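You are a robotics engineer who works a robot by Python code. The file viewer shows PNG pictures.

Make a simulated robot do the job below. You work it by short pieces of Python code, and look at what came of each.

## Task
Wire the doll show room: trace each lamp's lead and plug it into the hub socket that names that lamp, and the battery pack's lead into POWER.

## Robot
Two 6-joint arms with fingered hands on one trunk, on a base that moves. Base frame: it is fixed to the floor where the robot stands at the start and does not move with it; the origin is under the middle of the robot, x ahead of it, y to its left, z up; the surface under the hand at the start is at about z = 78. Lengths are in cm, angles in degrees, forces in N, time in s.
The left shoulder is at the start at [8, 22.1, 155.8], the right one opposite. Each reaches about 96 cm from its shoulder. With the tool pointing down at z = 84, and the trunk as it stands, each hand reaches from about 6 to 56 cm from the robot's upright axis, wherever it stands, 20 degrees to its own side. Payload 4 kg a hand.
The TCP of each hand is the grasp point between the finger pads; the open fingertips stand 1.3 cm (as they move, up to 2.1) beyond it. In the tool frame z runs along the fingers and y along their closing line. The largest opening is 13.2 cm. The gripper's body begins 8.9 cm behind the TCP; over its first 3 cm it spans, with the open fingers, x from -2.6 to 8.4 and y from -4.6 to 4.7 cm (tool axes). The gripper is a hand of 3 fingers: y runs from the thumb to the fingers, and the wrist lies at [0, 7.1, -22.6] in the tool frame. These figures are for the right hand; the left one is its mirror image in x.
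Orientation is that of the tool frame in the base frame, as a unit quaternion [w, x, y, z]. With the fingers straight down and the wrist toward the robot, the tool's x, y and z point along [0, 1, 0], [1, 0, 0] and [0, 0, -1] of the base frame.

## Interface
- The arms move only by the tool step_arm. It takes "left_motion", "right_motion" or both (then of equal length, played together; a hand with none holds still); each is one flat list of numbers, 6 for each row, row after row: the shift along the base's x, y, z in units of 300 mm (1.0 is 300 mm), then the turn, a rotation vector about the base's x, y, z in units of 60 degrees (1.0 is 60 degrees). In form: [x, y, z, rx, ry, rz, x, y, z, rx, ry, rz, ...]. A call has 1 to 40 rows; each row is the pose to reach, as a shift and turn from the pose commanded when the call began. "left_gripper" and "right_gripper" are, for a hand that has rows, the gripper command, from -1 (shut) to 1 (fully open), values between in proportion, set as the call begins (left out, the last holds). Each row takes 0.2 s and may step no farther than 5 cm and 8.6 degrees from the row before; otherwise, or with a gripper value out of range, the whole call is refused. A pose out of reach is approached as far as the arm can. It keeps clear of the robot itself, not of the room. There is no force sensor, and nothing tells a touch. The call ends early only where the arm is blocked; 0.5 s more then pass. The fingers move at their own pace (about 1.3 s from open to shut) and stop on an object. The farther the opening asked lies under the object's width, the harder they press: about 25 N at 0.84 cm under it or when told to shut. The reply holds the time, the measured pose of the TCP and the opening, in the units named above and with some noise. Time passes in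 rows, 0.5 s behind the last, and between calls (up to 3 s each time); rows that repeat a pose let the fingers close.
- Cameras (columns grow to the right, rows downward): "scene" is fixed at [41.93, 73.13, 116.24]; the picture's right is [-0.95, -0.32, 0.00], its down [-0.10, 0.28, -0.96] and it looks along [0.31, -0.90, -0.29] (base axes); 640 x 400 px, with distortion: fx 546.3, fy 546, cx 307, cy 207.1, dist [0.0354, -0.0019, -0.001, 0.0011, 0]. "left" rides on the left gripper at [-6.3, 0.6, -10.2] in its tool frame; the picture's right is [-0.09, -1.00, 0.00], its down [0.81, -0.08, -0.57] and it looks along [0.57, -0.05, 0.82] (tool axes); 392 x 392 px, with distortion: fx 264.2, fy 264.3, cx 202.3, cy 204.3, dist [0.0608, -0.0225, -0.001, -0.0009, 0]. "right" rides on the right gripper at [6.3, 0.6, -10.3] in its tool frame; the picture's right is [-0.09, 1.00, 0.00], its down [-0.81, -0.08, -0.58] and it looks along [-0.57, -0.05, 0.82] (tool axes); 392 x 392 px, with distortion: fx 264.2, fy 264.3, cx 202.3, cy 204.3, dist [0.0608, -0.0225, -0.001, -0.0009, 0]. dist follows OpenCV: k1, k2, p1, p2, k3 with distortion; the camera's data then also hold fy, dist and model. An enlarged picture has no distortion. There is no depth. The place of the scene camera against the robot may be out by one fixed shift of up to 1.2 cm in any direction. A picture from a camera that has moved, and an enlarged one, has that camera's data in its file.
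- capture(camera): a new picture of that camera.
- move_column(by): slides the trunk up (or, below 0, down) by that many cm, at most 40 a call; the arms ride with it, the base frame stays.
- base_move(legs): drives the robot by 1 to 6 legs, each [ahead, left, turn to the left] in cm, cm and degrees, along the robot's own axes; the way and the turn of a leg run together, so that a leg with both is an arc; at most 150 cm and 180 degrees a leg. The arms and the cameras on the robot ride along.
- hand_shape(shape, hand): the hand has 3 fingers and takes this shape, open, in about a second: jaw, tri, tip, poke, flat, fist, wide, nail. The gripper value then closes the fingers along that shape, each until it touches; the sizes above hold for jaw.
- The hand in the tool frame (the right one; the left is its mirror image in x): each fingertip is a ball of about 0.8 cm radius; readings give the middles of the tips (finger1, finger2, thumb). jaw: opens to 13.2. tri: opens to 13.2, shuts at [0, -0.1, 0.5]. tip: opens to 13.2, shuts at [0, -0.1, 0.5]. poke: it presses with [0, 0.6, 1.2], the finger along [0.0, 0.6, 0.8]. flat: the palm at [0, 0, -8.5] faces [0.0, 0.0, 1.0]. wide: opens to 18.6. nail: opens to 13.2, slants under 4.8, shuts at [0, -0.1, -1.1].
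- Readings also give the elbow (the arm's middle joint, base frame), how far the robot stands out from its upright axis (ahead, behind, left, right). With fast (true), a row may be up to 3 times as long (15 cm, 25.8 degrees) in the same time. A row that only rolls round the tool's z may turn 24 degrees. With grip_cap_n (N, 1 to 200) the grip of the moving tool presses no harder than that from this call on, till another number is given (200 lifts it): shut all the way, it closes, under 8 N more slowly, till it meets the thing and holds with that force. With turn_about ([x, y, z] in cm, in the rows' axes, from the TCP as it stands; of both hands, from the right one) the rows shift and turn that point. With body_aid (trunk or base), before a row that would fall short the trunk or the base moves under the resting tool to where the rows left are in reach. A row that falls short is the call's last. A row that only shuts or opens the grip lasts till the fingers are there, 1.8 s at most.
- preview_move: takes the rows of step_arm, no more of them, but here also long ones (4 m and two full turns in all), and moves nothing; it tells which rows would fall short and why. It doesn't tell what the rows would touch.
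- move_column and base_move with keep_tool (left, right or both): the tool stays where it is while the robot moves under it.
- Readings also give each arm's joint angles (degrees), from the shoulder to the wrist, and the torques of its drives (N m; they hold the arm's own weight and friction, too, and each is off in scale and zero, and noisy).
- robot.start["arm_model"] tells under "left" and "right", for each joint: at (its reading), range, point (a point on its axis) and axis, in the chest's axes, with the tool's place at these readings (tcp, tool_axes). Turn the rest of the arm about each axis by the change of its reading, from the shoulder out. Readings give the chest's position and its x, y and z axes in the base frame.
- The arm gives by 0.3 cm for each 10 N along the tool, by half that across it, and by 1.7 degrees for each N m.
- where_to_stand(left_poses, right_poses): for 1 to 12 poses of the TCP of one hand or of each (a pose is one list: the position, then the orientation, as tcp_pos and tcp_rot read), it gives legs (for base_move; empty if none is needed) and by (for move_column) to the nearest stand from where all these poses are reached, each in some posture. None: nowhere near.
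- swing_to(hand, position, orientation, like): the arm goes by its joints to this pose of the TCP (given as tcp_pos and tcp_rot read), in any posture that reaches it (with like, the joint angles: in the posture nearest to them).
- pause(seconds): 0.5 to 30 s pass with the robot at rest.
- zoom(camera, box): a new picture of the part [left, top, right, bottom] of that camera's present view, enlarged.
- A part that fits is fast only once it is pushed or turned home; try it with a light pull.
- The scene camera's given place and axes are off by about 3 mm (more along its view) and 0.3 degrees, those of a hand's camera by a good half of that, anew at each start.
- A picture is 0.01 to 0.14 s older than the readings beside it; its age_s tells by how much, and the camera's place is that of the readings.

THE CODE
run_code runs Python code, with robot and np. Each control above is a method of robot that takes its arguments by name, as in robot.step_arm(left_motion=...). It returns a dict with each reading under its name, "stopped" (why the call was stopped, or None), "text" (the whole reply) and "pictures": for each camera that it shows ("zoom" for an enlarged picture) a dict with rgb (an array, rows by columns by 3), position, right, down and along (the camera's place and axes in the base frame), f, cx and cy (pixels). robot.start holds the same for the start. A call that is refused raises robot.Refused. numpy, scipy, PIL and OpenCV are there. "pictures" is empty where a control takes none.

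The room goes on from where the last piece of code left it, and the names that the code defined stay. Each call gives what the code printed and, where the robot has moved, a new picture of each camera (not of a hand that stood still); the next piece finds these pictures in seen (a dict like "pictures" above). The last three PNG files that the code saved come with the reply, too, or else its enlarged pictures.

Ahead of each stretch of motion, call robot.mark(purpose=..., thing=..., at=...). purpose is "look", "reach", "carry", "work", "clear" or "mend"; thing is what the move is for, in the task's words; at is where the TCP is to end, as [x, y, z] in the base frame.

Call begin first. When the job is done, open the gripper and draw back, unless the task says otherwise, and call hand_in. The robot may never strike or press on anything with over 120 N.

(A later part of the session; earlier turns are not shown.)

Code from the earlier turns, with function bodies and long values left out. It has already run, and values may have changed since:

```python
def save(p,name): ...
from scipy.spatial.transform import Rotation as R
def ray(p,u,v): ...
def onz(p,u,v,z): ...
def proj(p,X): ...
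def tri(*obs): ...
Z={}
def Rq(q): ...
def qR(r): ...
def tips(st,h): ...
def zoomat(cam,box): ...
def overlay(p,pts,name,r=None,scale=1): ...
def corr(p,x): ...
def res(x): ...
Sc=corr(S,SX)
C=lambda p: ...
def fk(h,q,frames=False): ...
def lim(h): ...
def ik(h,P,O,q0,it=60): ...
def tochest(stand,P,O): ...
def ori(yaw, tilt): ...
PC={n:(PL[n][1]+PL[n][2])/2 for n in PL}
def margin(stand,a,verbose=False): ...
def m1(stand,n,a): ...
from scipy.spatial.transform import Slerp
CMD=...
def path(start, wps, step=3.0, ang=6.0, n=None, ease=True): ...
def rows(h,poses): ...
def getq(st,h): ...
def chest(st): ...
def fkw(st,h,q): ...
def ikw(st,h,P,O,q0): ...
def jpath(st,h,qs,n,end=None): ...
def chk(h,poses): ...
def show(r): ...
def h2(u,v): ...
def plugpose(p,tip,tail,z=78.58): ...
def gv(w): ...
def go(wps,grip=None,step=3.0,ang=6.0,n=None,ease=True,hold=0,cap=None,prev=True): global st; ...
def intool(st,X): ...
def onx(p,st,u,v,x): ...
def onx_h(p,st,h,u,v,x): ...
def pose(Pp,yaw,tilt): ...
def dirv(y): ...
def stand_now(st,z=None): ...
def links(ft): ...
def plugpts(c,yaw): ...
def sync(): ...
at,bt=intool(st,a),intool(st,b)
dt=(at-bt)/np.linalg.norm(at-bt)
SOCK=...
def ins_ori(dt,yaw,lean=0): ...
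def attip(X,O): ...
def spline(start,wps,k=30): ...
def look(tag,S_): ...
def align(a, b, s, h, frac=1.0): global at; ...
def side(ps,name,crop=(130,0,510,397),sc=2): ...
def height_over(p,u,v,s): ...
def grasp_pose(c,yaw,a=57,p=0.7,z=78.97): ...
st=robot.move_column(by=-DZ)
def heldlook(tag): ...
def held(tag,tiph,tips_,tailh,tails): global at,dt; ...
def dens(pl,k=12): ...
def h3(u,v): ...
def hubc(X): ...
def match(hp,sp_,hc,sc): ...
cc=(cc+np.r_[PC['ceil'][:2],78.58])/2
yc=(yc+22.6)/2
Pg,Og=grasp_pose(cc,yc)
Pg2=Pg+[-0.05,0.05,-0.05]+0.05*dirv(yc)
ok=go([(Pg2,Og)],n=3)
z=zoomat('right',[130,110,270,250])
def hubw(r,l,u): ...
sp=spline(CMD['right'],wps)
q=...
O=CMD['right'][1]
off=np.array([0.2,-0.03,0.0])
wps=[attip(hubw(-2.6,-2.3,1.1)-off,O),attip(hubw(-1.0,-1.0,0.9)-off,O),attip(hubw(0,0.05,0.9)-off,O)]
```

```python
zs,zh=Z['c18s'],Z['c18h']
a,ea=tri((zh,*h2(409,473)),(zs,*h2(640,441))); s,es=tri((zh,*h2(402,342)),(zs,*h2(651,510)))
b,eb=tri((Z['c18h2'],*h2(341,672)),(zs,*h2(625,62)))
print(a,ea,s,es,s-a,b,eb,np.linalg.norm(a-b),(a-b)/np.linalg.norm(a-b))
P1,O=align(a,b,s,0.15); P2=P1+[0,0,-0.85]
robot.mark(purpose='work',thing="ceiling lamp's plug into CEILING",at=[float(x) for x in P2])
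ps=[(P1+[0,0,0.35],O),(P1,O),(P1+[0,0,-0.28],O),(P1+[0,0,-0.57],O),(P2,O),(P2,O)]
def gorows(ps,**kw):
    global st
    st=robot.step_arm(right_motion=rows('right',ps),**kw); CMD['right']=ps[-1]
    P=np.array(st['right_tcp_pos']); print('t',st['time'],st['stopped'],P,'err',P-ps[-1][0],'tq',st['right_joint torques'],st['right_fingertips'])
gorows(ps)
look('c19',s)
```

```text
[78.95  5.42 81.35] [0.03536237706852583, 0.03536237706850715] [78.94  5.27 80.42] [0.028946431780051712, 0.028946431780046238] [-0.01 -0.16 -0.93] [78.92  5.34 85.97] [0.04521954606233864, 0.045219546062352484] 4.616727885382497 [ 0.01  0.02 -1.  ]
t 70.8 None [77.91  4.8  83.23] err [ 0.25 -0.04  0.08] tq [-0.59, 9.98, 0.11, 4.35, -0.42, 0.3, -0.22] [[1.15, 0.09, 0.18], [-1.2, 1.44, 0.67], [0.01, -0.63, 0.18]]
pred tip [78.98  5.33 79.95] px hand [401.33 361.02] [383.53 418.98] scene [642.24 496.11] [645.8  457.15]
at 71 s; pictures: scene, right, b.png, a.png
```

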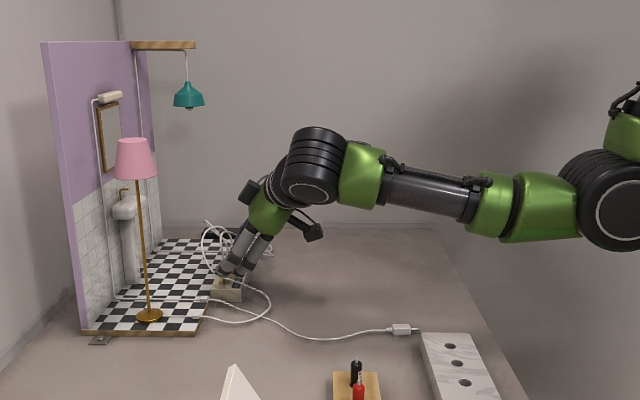

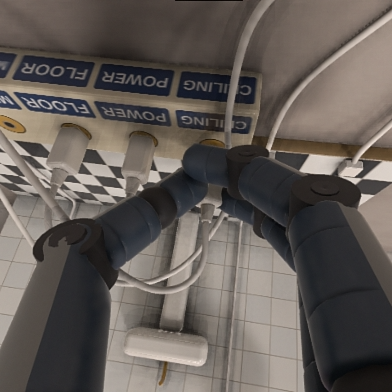

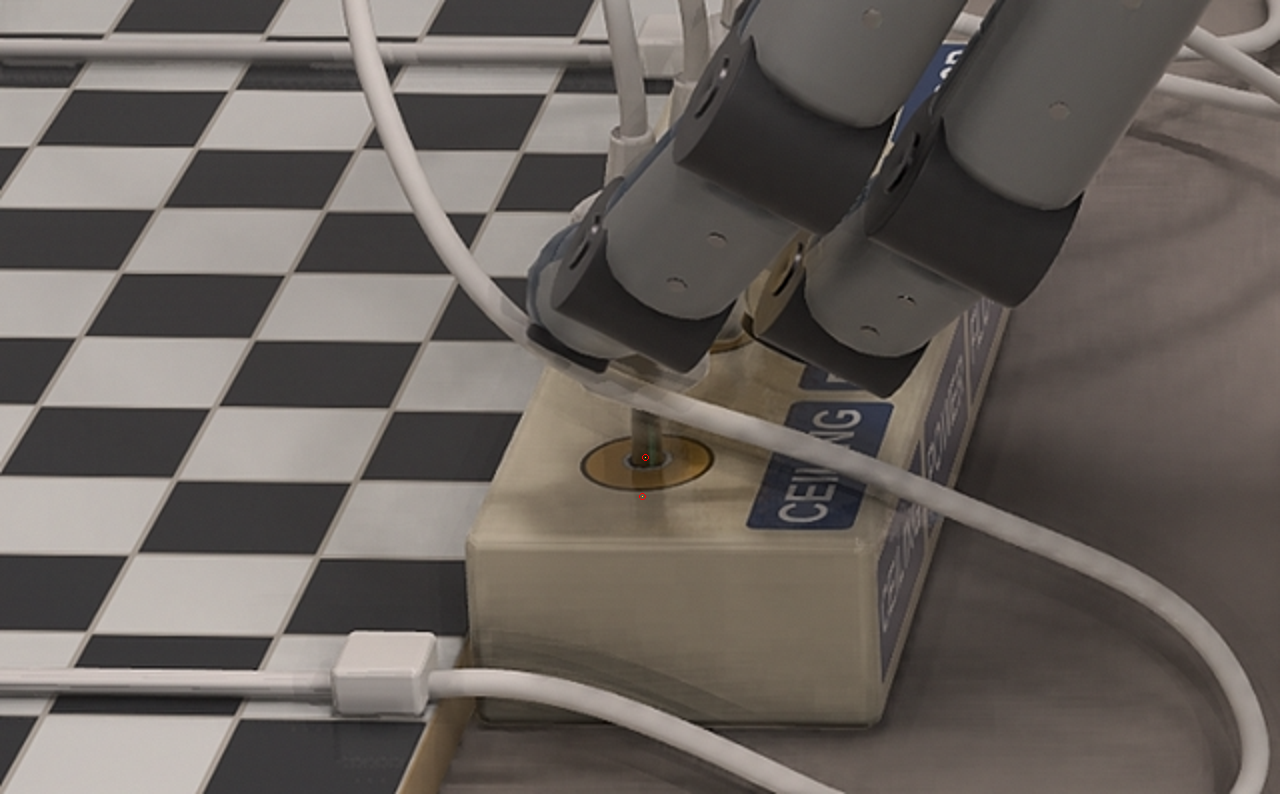

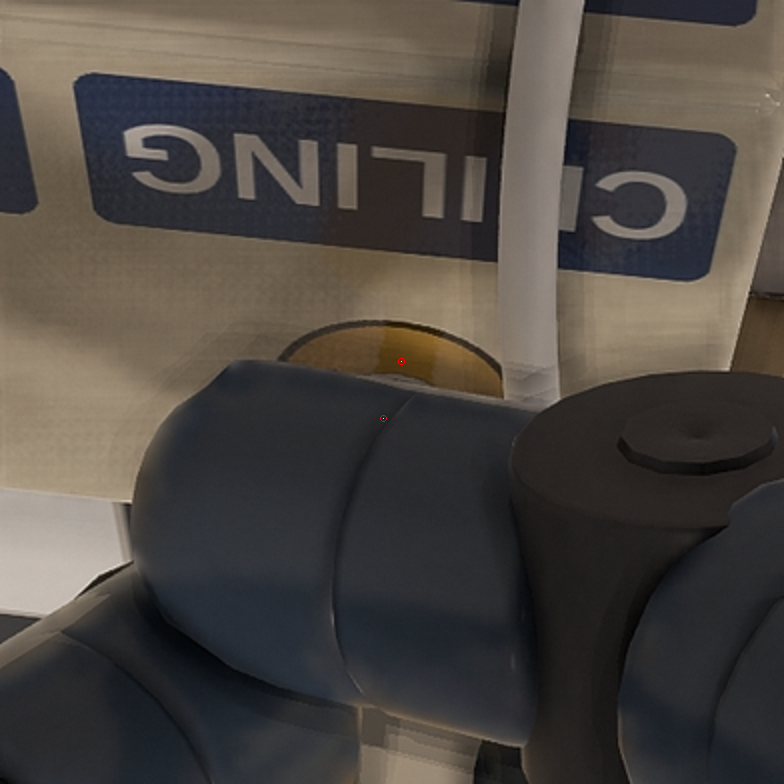

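```python
P,O=CMD['right']; P2=P+[0,0,-1.5]
robot.mark(purpose='work',thing="ceiling lamp's plug into CEILING",at=[float(x) for x in P2])
go([(P2,O)],n=5,ease=False,hold=1)
print(st['right_fingertips'])
zs1=C(zoomat('scene',[205,252,250,296])); 
overlay(zs1,[s+[0,0,3.25],s],'b.png',scale=2); print((proj(zs1,s+[0,0,3.25])+.5)*2-.5)
```

```text
t 72.4 stopped None tcp [77.87  4.8  82.36] err [ 0.21 -0.04  0.71] [ 0.16 -0.58  0.09] w 0.19 q [  7.3  13.8  85.9 -49.6 -65.2 -80.5] tq [-1.0, 5.37, 0.09, 1.51, 0.94, -0.76, -0.71] chest z 133.0
[[1.18, -0.01, 0.23], [-1.2, 1.44, 0.67], [0.01, -0.63, 0.18]]
[554.95 191.06]
at 72 s; pictures: scene, right, b.png
```

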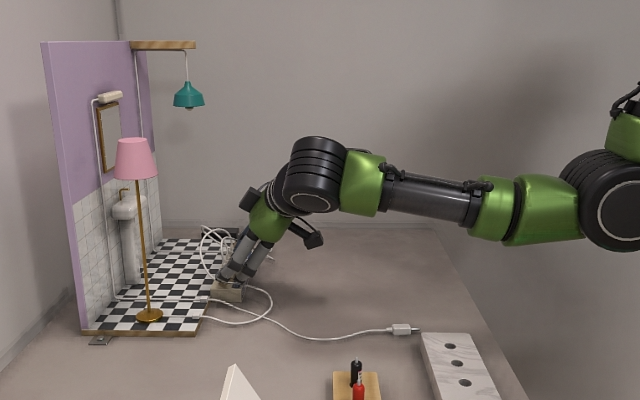

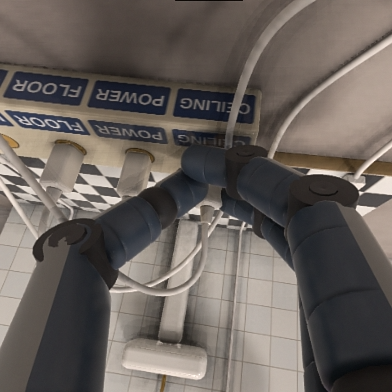

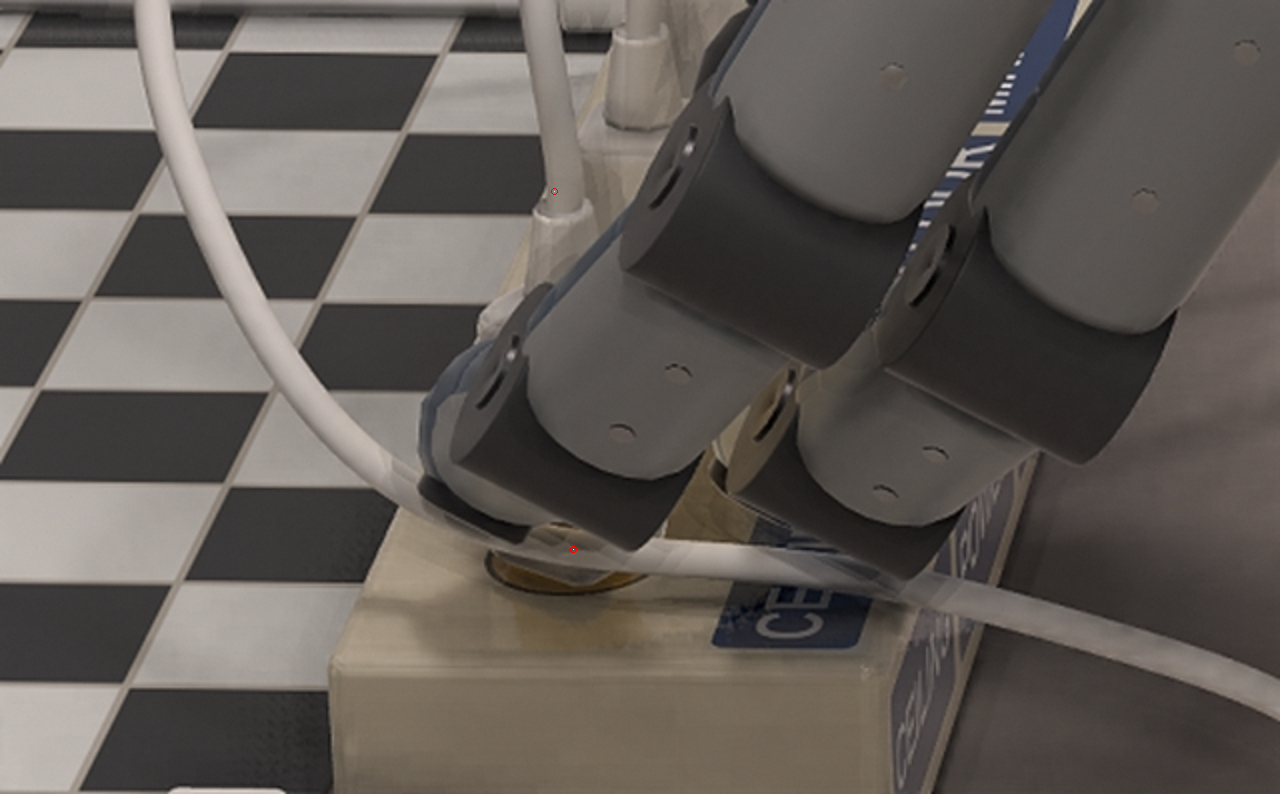

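```python
P,O=CMD['right']; P2=P+[0,0,0.92]
robot.mark(purpose='work',thing="ceiling lamp's plug, light pull",at=[float(x) for x in P2])
go([(P2,O)],n=2,ease=False,hold=1)
zs2=zoomat('scene',[205,252,250,296]); side([zs1,zs2],'b.png')
```

```text
t 73.6 stopped None tcp [77.81  4.8  82.48] err [ 0.15 -0.04 -0.09] [ 0.04 -0.11  0.15] w 0.0 q [  7.2  13.9  86.5 -49.3 -66.1 -81.6] tq [-1.27, 12.51, 0.16, 5.95, -0.66, 0.95, 0.04] chest z 132.94
at 74 s; pictures: scene, b.png
```

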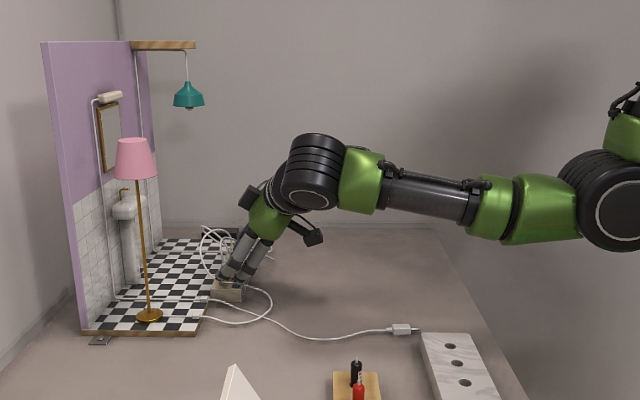

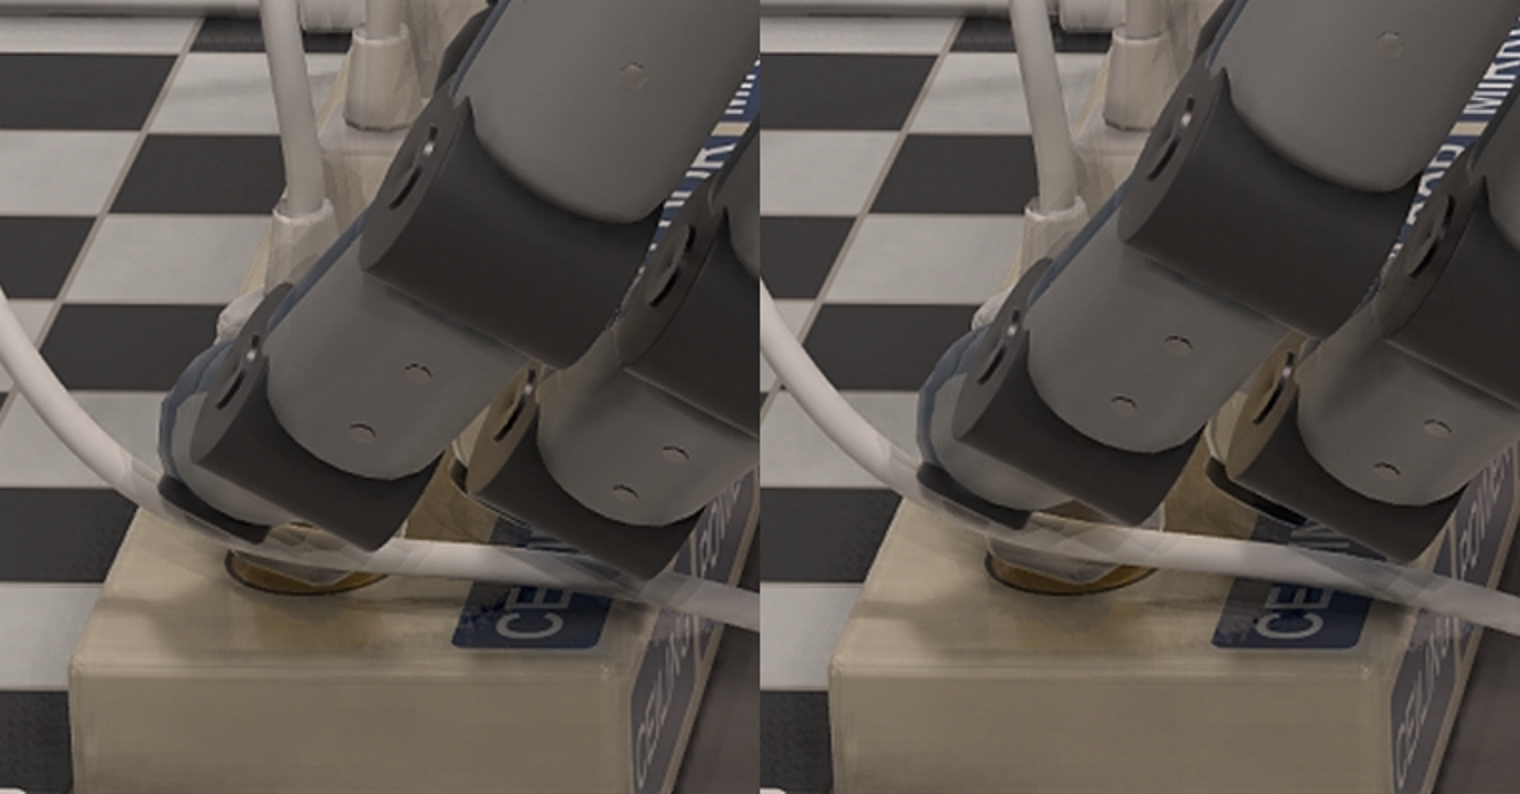

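```python
P,O=CMD['right']
back=-dirv(-3)
w1=(P+[0,0,0.7]+0.4*back+0.25*dirv(87),O); w2=(P+[0,0,2.0]+3.5*back+0.3*dirv(87),O)
w3=(P+[0,0,2.5]+9*back,R.from_rotvec(dirv(87)*np.radians(6)).as_matrix()@R.from_euler('z',4,degrees=True).as_matrix()@O)
robot.mark(purpose='clear',thing="ceiling lamp's plug",at=[float(x) for x in w3[0]])
ps=path(CMD['right'],[w1,w2],1.2,6,4)+path(w2,[w3],n=3,ease=False)
go(ps,grip=gv(1.8),n=7,step=1.6)
R20=robot.capture(camera='right')['pictures']['right']; overlay(R20,[],'a.png',scale=3)
Z['s20']=C(zoomat('scene',[180,200,300,335])); overlay(Z['s20'],[],'b.png',scale=2)
cm=np.r_[PC['mirror'][:2],78.58]; ym=21.3
for a_ in (55,57):
  Pg,Og=grasp_pose(cm,ym,a=a_)
  for z in (138,139.5,141):
    print(a_,z,[ik('right',*tochest(stand_now(st,z),Pg+[0,0,dz],Og),[0,25,50,-45,-105,-130])[0].round(0) for dz in (0,1.7,4)])
```

```text
t 75.5 stopped None tcp [68.92  5.35 85.16] err [0.24 0.04 0.09] [ 0.04  0.   -0.12] w 1.82 q [  5.8   3.8 106.3 -42.4 -75.6 -94.7] tq [-0.25, 8.37, 0.35, 5.6, -0.39, 0.66, -0.12] chest z 132.99
55 138 [array([  -2.,   27.,   49.,  -39., -109., -132.]), array([  -2.,   26.,   54.,  -40., -112., -135.]), array([  -2.,   25.,   60.,  -42., -115., -138.])]
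55 139.5 [array([  -2.,   29.,   44.,  -39., -106., -130.]), array([  -2.,   27.,   49.,  -39., -109., -133.]), array([  -2.,   25.,   56.,  -41., -113., -136.])]
55 141 [array([  -2.,   31.,   37.,  -38., -103., -127.]), array([  -2.,   28.,   44.,  -39., -106., -130.]), array([  -2.,   26.,   52.,  -40., -111., -134.])]
57 138 [array([  -2.,   29.,   44.,  -39., -109., -132.]), array([  -2.,   28.,   50.,  -40., -112., -135.]), array([  -2.,   26.,   56.,  -42., -116., -138.])]
57 139.5 [array([  -2.,   31.,   38.,  -38., -105., -129.]), array([  -2.,   29.,   45.,  -39., -109., -132.]), array([  -2.,   27.,   52.,  -41., -113., -136.])]
57 141 [array([  -2.,   34.,   30.,  -38., -101., -126.]), array([  -2.,   31.,   39.,  -38., -106., -130.]), array([  -2.,   28.,   48.,  -40., -111., -134.])]
at 76 s; pictures: scene, right, a.png, b.png
```

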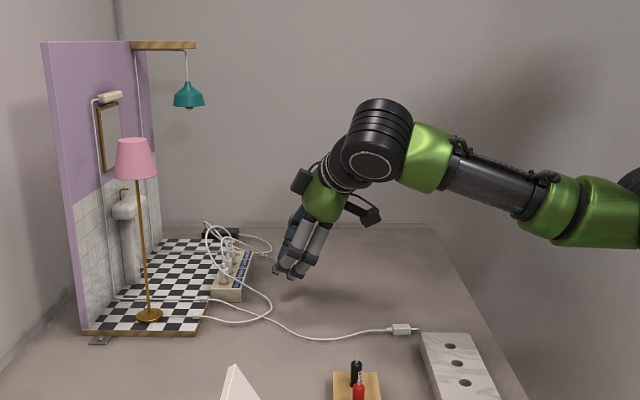

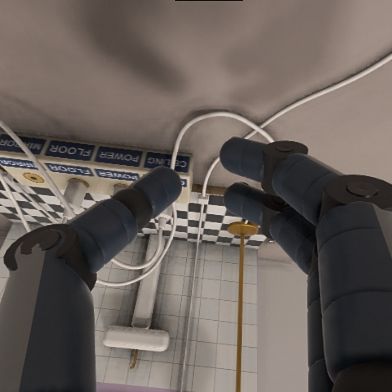

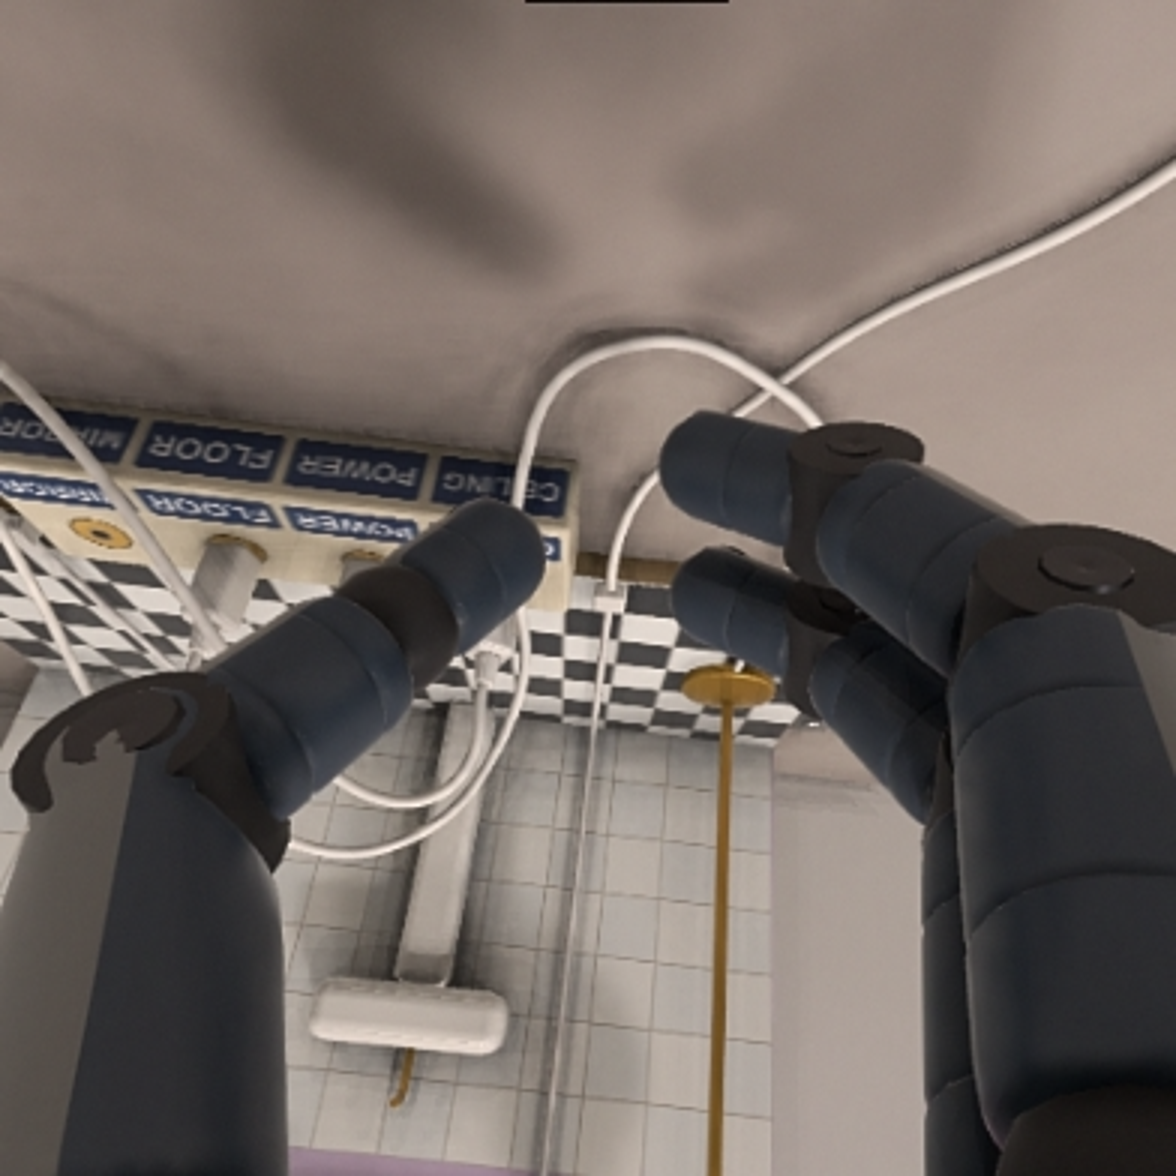

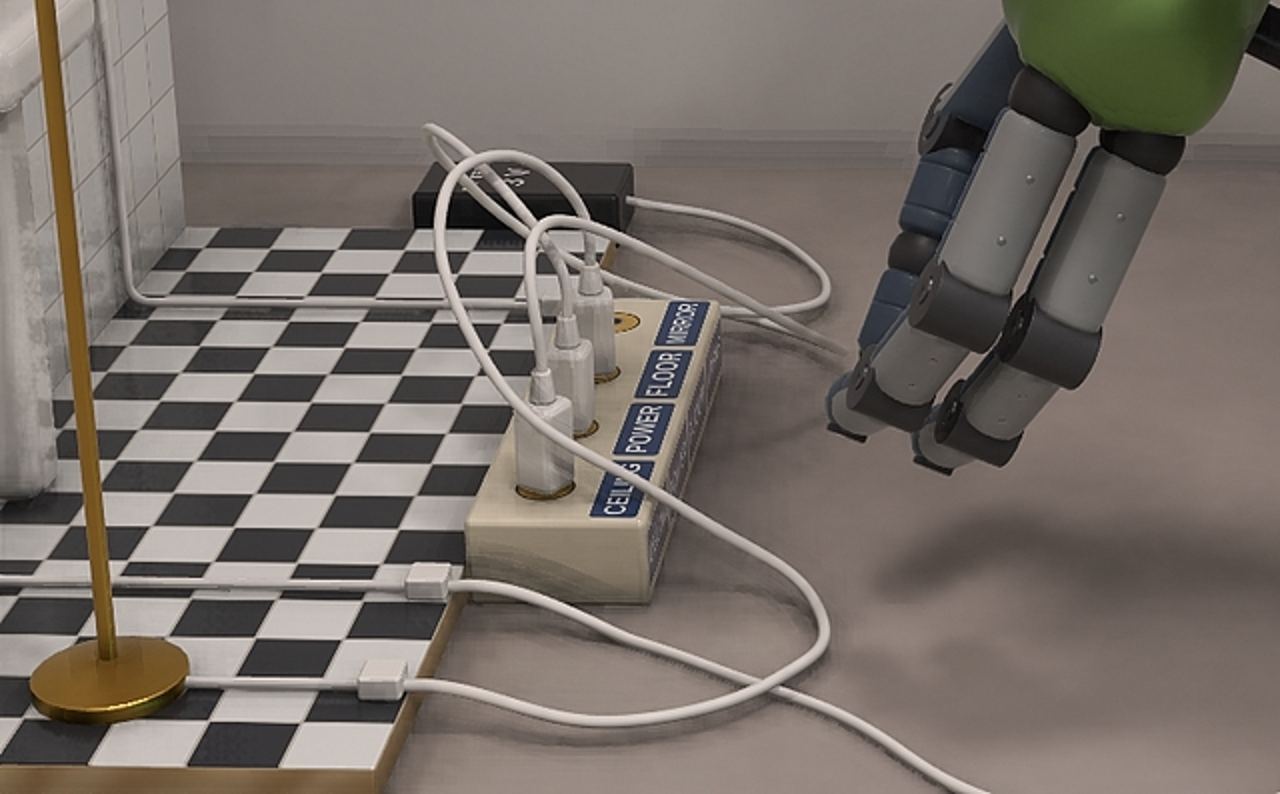

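```python
sc_=dens([(541,370),(532,290),(535,235),(560,217),(600,227),(660,255),(720,287),(780,321),(845,355)])
match([(484,680),(478,750),(440,795),(390,804),(340,780),(210,635),(150,550),(100,480),(50,415),(2,368)],sc_,R20,Z['s20'])
for zz in (79,80.5,82): print('marble corner',onz(Sc,421,333,zz),onz(Sc,468,334,zz))
Pg,Og=grasp_pose(cm,ym,a=56)
DZ=7.5
robot.mark(purpose='reach',thing="mirror lamp's plug",at=[float(x) for x in CMD['right'][0]+[0,0,DZ]])
zb=st['right_tcp_pos'][2]
st=robot.move_column(by=DZ); CMD['right']=(CMD['right'][0]+[0,0,DZ],CMD['right'][1]); print(np.array(st['right_tcp_pos'])-CMD['right'][0],st['chest position'])
hov=(Pg+[0,0,1.7],Og); P,O=CMD['right']
mid=(np.array([58.5,7,86.0]),Slerp([0,1],R.from_matrix([O,Og]))(0.5).as_matrix())
sp=spline(CMD['right'],[mid,hov])
q=getq(st,'right')
for P_,O_ in sp[2::3]+[(Pg,Og)]:
    q,e=ikw(st,'right',P_,O_,q); print(P_,q.round(0),round(e,1))
robot.mark(purpose='reach',thing="mirror lamp's plug",at=[float(x) for x in hov[0]])
if go(sp,step=2.6,ang=7):
    z=zoomat('right',[130,110,270,250]); overlay(z,plugpts(cm,ym),'a.png',scale=2); Z['m21']=z
    print((proj(z,plugpts(cm,ym)[0])+.5)*2-.5,(proj(z,plugpts(cm,ym)[3])+.5)*2-.5)
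```

```text
(484, 680) [(0, [-0.1, -0.1, 3.2]), (79, [-5.7, 0.8, 5.3])]
(478, 750) [(10, [-0.0, 0.1, 5.1]), (66, [-4.1, 0.7, 6.2])]
(440, 795) [(21, [0.0, -0.6, 6.3]), (52, [-2.2, -0.2, 6.8])]
(390, 804) [(36, [-0.5, -1.7, 6.7])]
(340, 780) [(36, [-0.2, -3.1, 6.2])]
(210, 635) [(12, [1.7, -8.4, 2.0]), (63, [-2.7, -6.1, 3.8])]
(150, 550) [(4, [2.2, -11.3, -0.8]), (74, [-4.0, -7.3, 2.4])]
(100, 480) [(82, [-5.0, -8.3, 1.4])]
(50, 415) [(88, [-5.7, -9.4, 0.4])]
(2, 368) [(92, [-6.2, -10.3, -0.3])]
marble corner [49.02  8.07 79.  ] [43.27  6.34 79.  ]
marble corner [48.76 10.68 80.5 ] [43.23  9.02 80.5 ]
marble corner [48.49 13.29 82.  ] [43.2 11.7 82. ]
[-0.01 -0.02  0.02] [1.87, 18.13, 140.35]
[66.44  5.71 91.17] [   5.    5.  105.  -41.  -82. -101.] 0.0
[64.26  6.1  89.79] [   4.    7.  103.  -41.  -87. -106.] 0.0
[62.18  6.46 88.46] [   3.    8.  100.  -40.  -92. -111.] 0.0
[60.24  6.76 87.18] [   2.   10.   96.  -40.  -97. -115.] 0.0
[58.5  7.  86. ] [   1.   12.   91.  -40. -101. -119.] 0.0
[56.99  7.16 84.92] [   0.   14.   84.  -40. -104. -122.] 0.0
[55.67  7.25 83.92] [  -0.   17.   77.  -40. -106. -126.] 0.0
[54.5   7.3  82.98] [  -1.   20.   68.  -40. -108. -128.] 0.0
[53.43  7.31 82.09] [  -1.   24.   57.  -39. -108. -130.] 0.0
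[52.41  7.3  81.22] [  -2.   30.   43.  -39. -107. -131.] 0.0
[52.41  7.3  79.52] [  -2.   32.   36.  -38. -103. -127.] 0.0
t 80.7 stopped None tcp [52.58  7.27 81.22] err [ 0.17 -0.03  0.  ] [ 0.06 -0.28 -0.04] w 1.82 q [  -1.8   28.2   46.3  -39.  -108.1 -131.5] tq [-0.74, 13.73, 0.13, 4.33, -0.44, -0.68, -0.27] chest z 140.26
[423.86 246.17] [346.03 655.59]
at 81 s; pictures: scene, right, left, a.png
```

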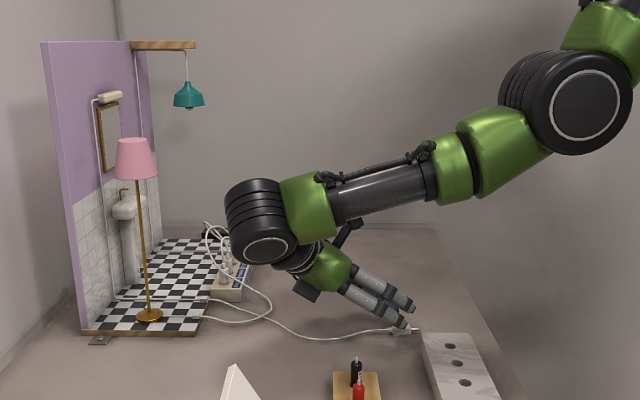

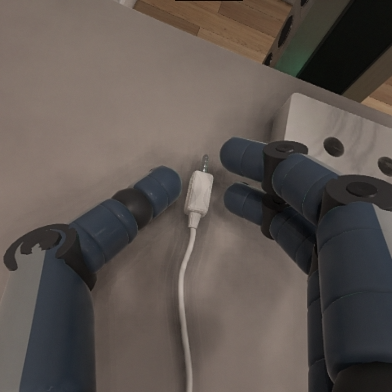

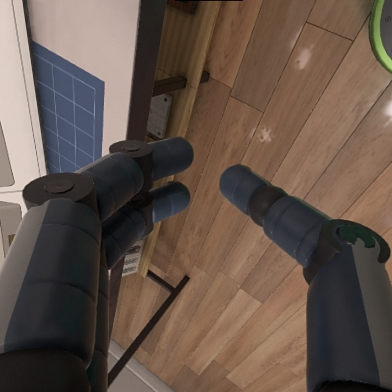

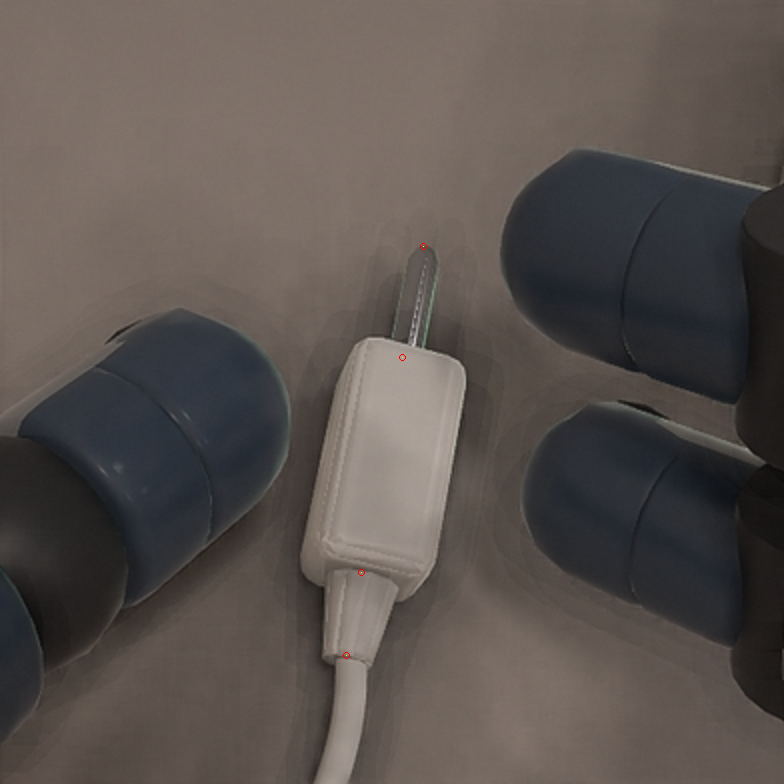

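```python
Pg2=Pg+[-0.05,0.05,-0.05]-0.03*dirv(ym)-0.04*dirv(ym+90)
robot.mark(purpose='reach',thing="mirror lamp's plug",at=[float(x) for x in Pg2])
ok=go([(Pg2,Og)],n=3)
z=zoomat('right',[130,110,270,250]); overlay(z,plugpts(cm,ym),'c.png',scale=2)
if ok:
    go([(Pg2,Og)],n=1,grip=-1,cap=20); print(st['right_fingertips'])
    Rr=R.from_rotvec(dirv(ym+90)*np.radians(-14)).as_matrix()
    P2=Pg2+[0,0,3.6]+2.0*dirv(ym)-2.0*dirv(ym+90)
    robot.mark(purpose='carry',thing="mirror lamp's plug",at=[float(x) for x in P2])
    go([(Pg2+[0,0,1.0]+0.4*dirv(ym),Og),(P2,Rr@Og)],n=4,hold=1)
    print(st['right_fingertips'])
    heldlook('m22')
```

```text
t 81.9 stopped None tcp [52.65  7.16 79.66] err [ 0.3  -0.14  0.19] [-0.16 -0.07 -0.04] w 1.8 q [  -1.8   30.3   39.6  -38.5 -104.9 -128.6] tq [-1.6, 11.45, 0.1, 3.3, 1.15, 1.26, 0.52] chest z 140.38
t 83.0 stopped None tcp [52.63  7.33 79.53] err [0.28 0.03 0.06] [ 0.3  -0.02 -0.16] w 0.22 q [  -1.7   30.2   39.8  -38.1 -104.8 -128.9] tq [-0.76, 11.1, 0.3, 3.44, 0.25, 1.1, 0.41] chest z 140.36
[[1.13, 0.23, 0.31], [-1.18, 1.31, 0.68], [0.04, -0.66, 0.27]]
t 84.4 stopped None tcp [55.14  6.22 82.97] err [ 0.2   0.06 -0.1 ] [ 0.23 -0.04  0.02] w 0.06 q [   0.5   20.6   67.5  -39.6 -106.7 -133.3] tq [-0.29, 11.93, 0.11, 5.1, -0.4, -0.38, -0.29] chest z 140.2
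[[1.21, 0.05, 0.28], [-1.18, 1.31, 0.68], [0.0, -0.82, 0.41]]
at 84 s; pictures: scene, right, c.png, a.png, b.png
```

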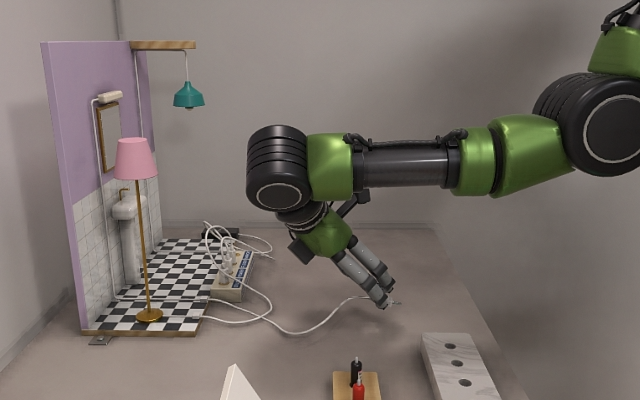

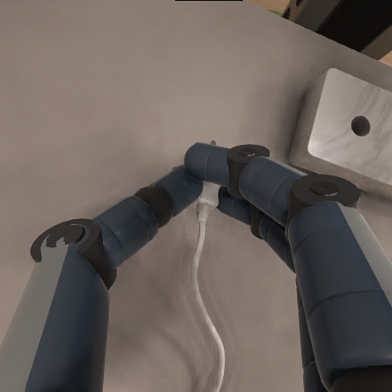

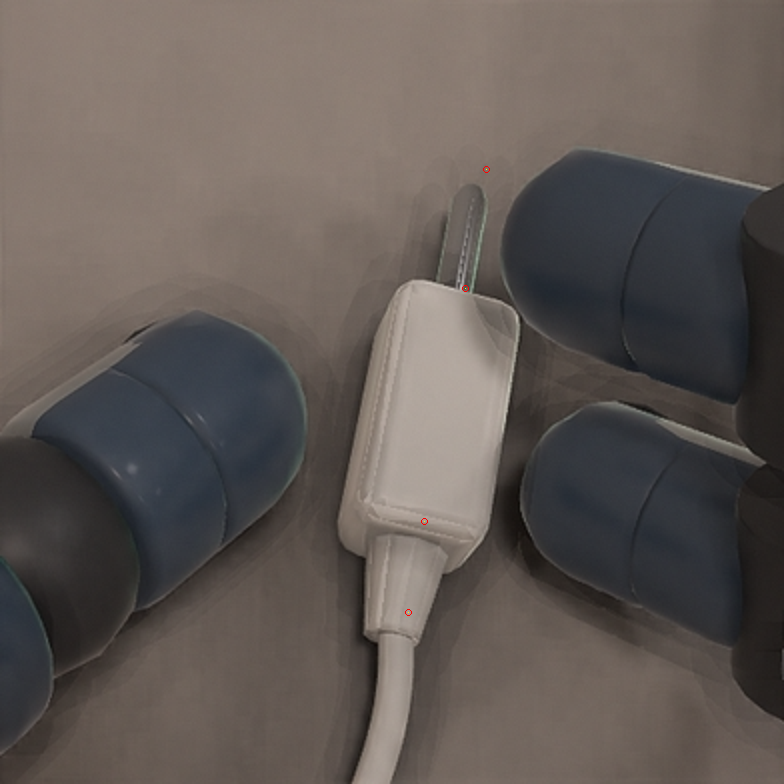

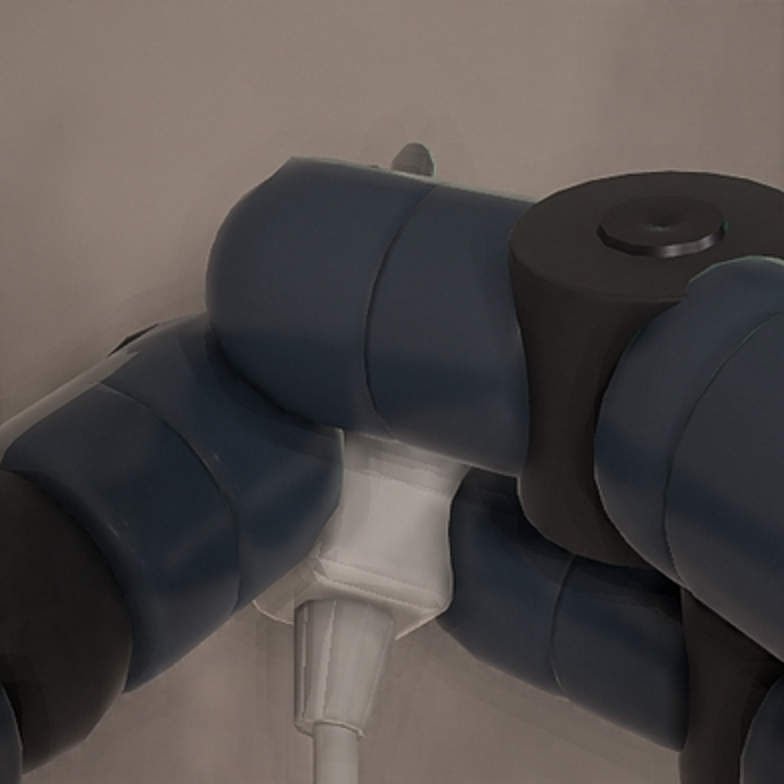

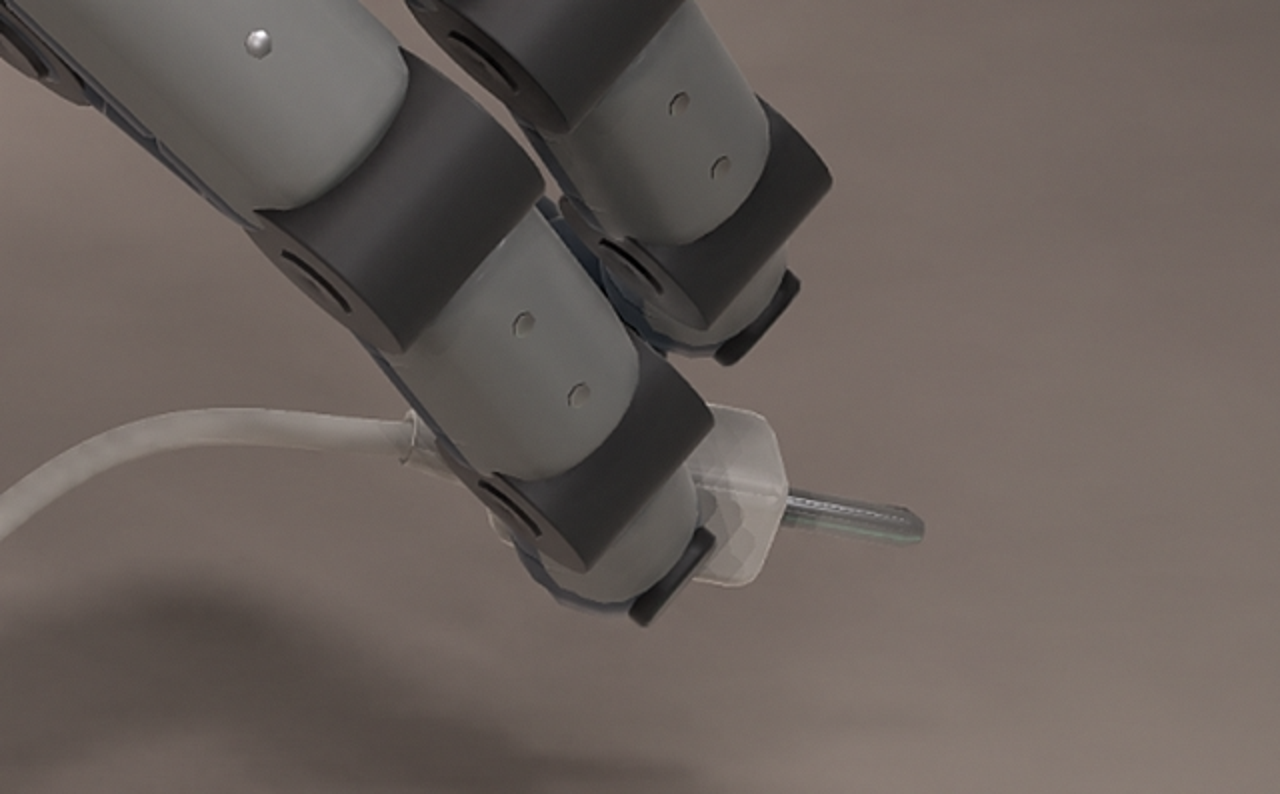

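```python
held('m22',(415,149),(924,529),(333,729),(407,437))
print(hubc(np.array(st['right_tcp_pos'])))
wps=[attip(hubw(-17.5,-1.5,3.2),ins_ori(dt,25,36)),attip(hubw(-8.5,-9.5,3.6),ins_ori(dt,30,8)),attip(SOCK['mirror']+[0,0,2.0]-off,ins_ori(dt,33))]
sp=spline(CMD['right'],wps)
q=getq(st,'right')
for P,O in sp[2::3]+[attip(SOCK['mirror']+[0,0,-1.5],wps[-1][1])]:
    q,e=ikw(st,'right',P,O,q); print(P,hubc(P+O@at),q.round(0),round(e,1))
robot.mark(purpose='carry',thing="mirror lamp's plug",at=[float(x) for x in wps[-1][0]])
if go(sp,step=2.0,ang=6,hold=1):
    look('m23',SOCK['mirror'])
    Z['m23h2']=zoomat('right',[165,125,255,235]); overlay(Z['m23h2'],[],'c.png',scale=2)
```

```text
[52.25  5.35 81.29] [0.12552820367488893, 0.12552820367488401] [56.39  7.14 82.39] [0.12072870588139605, 0.12072870588139338] 4.637065419954041 at [0.94 0.66 3.26] dt [0.54 0.18 0.82] [2.42, 3.14, 3.12]
[-22.54   7.89   2.57]
[56.67  4.88 83.93] [-24.21   6.19   1.44] [   3.   18.   76.  -38. -103. -134.] 0.0
[58.45  3.53 84.77] [-22.57   4.42   1.91] [   6.   15.   84.  -36.  -98. -135.] 0.0
[60.33  2.03 85.57] [-20.84   2.49   2.38] [   9.   12.   90.  -32.  -92. -136.] 0.0
[62.34  0.33 86.3 ] [-18.99   0.35   2.85] [  13.   10.   95.  -28.  -85. -137.] 0.0
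[64.53 -1.66 86.94] [-17.03  -2.12   3.3 ] [  18.    9.   98.  -23.  -78. -139.] 0.0
[66.99 -3.83 87.43] [-14.84  -4.84   3.67] [  23.    8.   99.  -16.  -69. -141.] 0.0
[69.84 -5.72 87.65] [-12.18  -7.41   3.82] [  28.    8.   97.   -9.  -59. -144.] 0.0
[73.22 -6.85 87.44] [-8.8  -9.39  3.63] [  32.   10.   91.   -0.  -49. -148.] 0.0
[77.21 -6.88 86.72] [ -4.74 -10.5    2.96] [  32.   14.   82.    5.  -41. -151.] 0.0
[81.56 -6.23 85.71] [ -0.17 -11.07   2.  ] [  32.   20.   71.   11.  -32. -155.] 0.0
[81.76 -6.26 82.21] [  0.01 -11.16  -1.5 ] [  32.   21.   63.   14.  -26. -157.] 0.0
t 89.1 stopped None tcp [81.77 -6.24 85.67] err [ 0.21 -0.01 -0.04] [-0.18 -0.05  0.23] w 0.1 q [  32.1   19.6   71.5   11.5  -32.6 -155.2] tq [-0.62, 13.55, -0.1, 5.47, 0.49, 1.23, -0.11] chest z 140.36
pred tip [82.28 -5.4  82.36] px hand [373.03 519.26] [410.91 264.49] scene [639.01 398.01] [646.41 539.49]
at 89 s; pictures: scene, right, b.png, a.png, c.png
```

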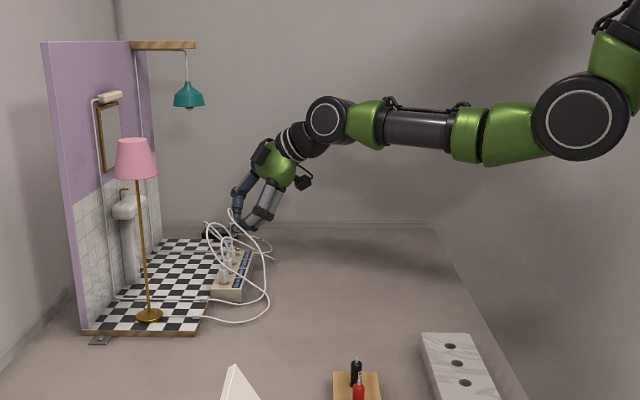

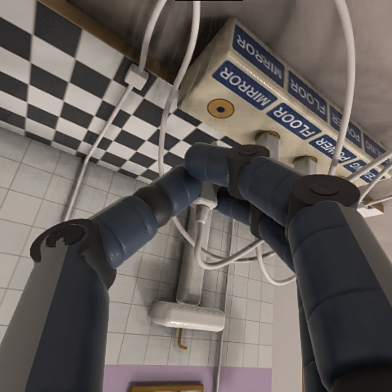

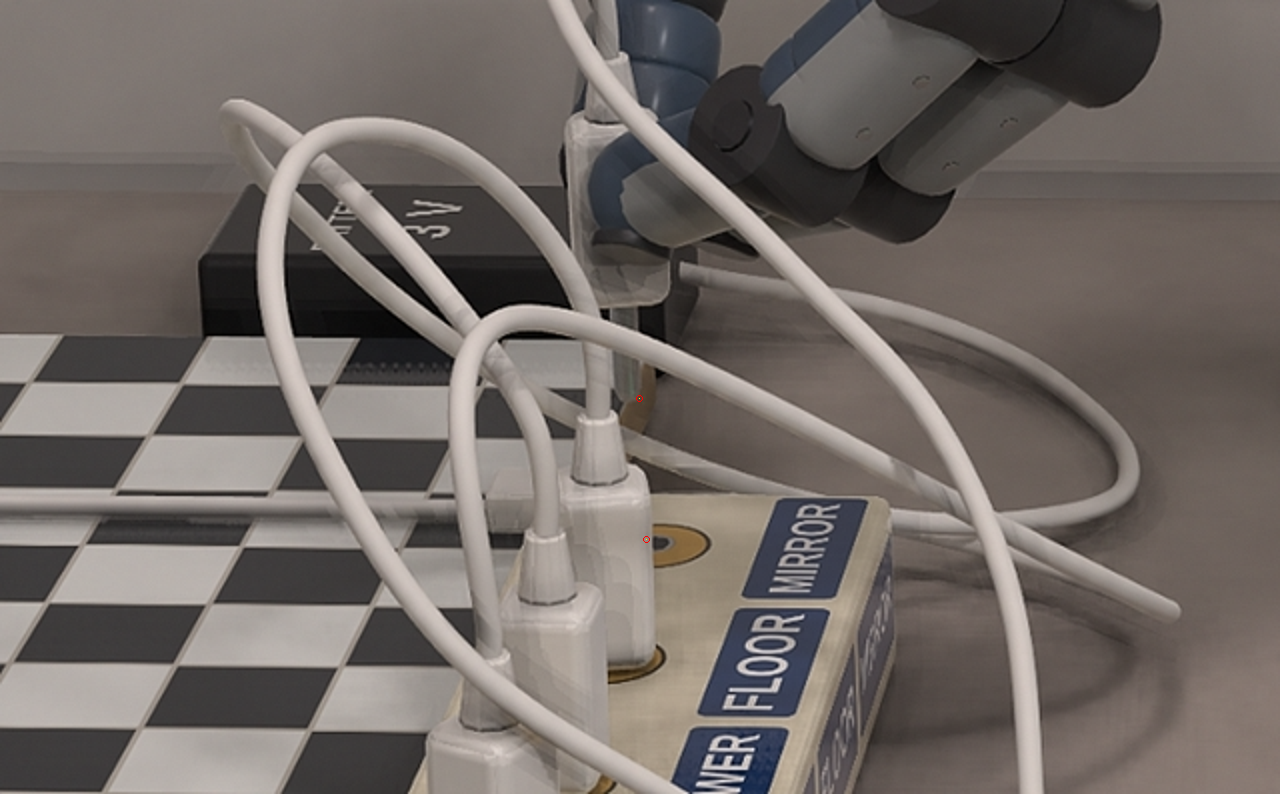

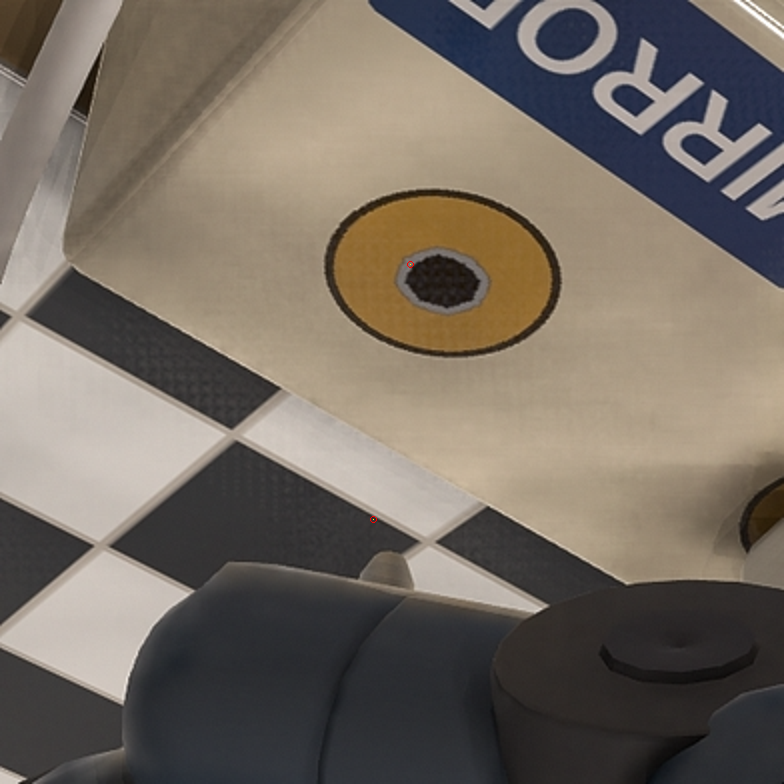

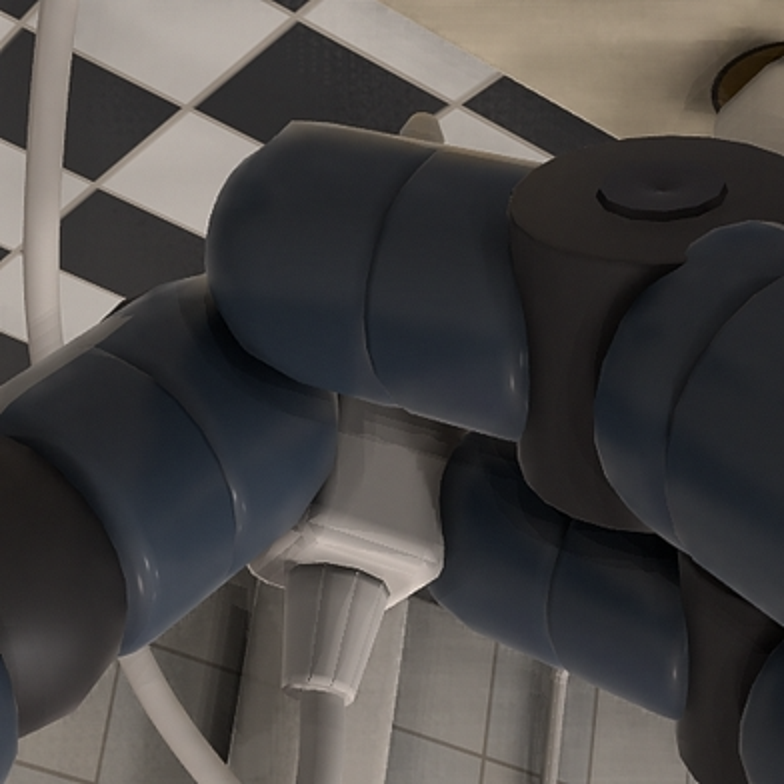

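```python
zs,zh=Z['m23s'],Z['m23h']
a,ea=tri((zh,*h2(390,559)),(zs,*h2(629,402))); s,es=tri((zh,*h2(443,280)),(zs,*h2(652,544)))
b,eb=tri((Z['m23h2'],*h2(320,693)),(zs,*h2(606,57)))
print(a,ea,s,es,s-a,b,eb,np.linalg.norm(a-b),(a-b)/np.linalg.norm(a-b))
P,O=align(a,b,s,0.4)
robot.mark(purpose='carry',thing="mirror lamp's plug",at=[float(x) for x in P])
go([(P,O)],n=3,hold=1)
print(tips(st,'right')-s)
look('m24',s)
```

```text
[82.31 -5.12 82.43] [0.03289690618644875, 0.03289690618646526] [82.12 -5.23 80.44] [0.014594295787780414, 0.014594295787802445] [-0.19 -0.11 -1.99] [82.44 -5.21 87.05] [0.02101493039463022, 0.021014930394660084] 4.61653231270786 [-0.03  0.02 -1.  ]
t 90.2 stopped None tcp [81.6  -6.43 84.27] err [ 0.32 -0.15  0.15] [0.08 0.   0.28] w 0.1 q [  32.2   18.6   69.7   12.9  -28.1 -157.3] tq [-0.8, 12.5, 0.03, 5.69, 0.31, 1.25, -0.07] chest z 140.36
[[-0.88 -1.99  2.95]
 [-0.82  0.57  3.68]
 [ 0.4  -1.57  3.72]]
pred tip [82.23 -5.36 81.03] px hand [372.23 426.48] [412.22 352.83] scene [640.27 446.04] [645.63 493.33]
at 90 s; pictures: scene, right, b.png, a.png
```

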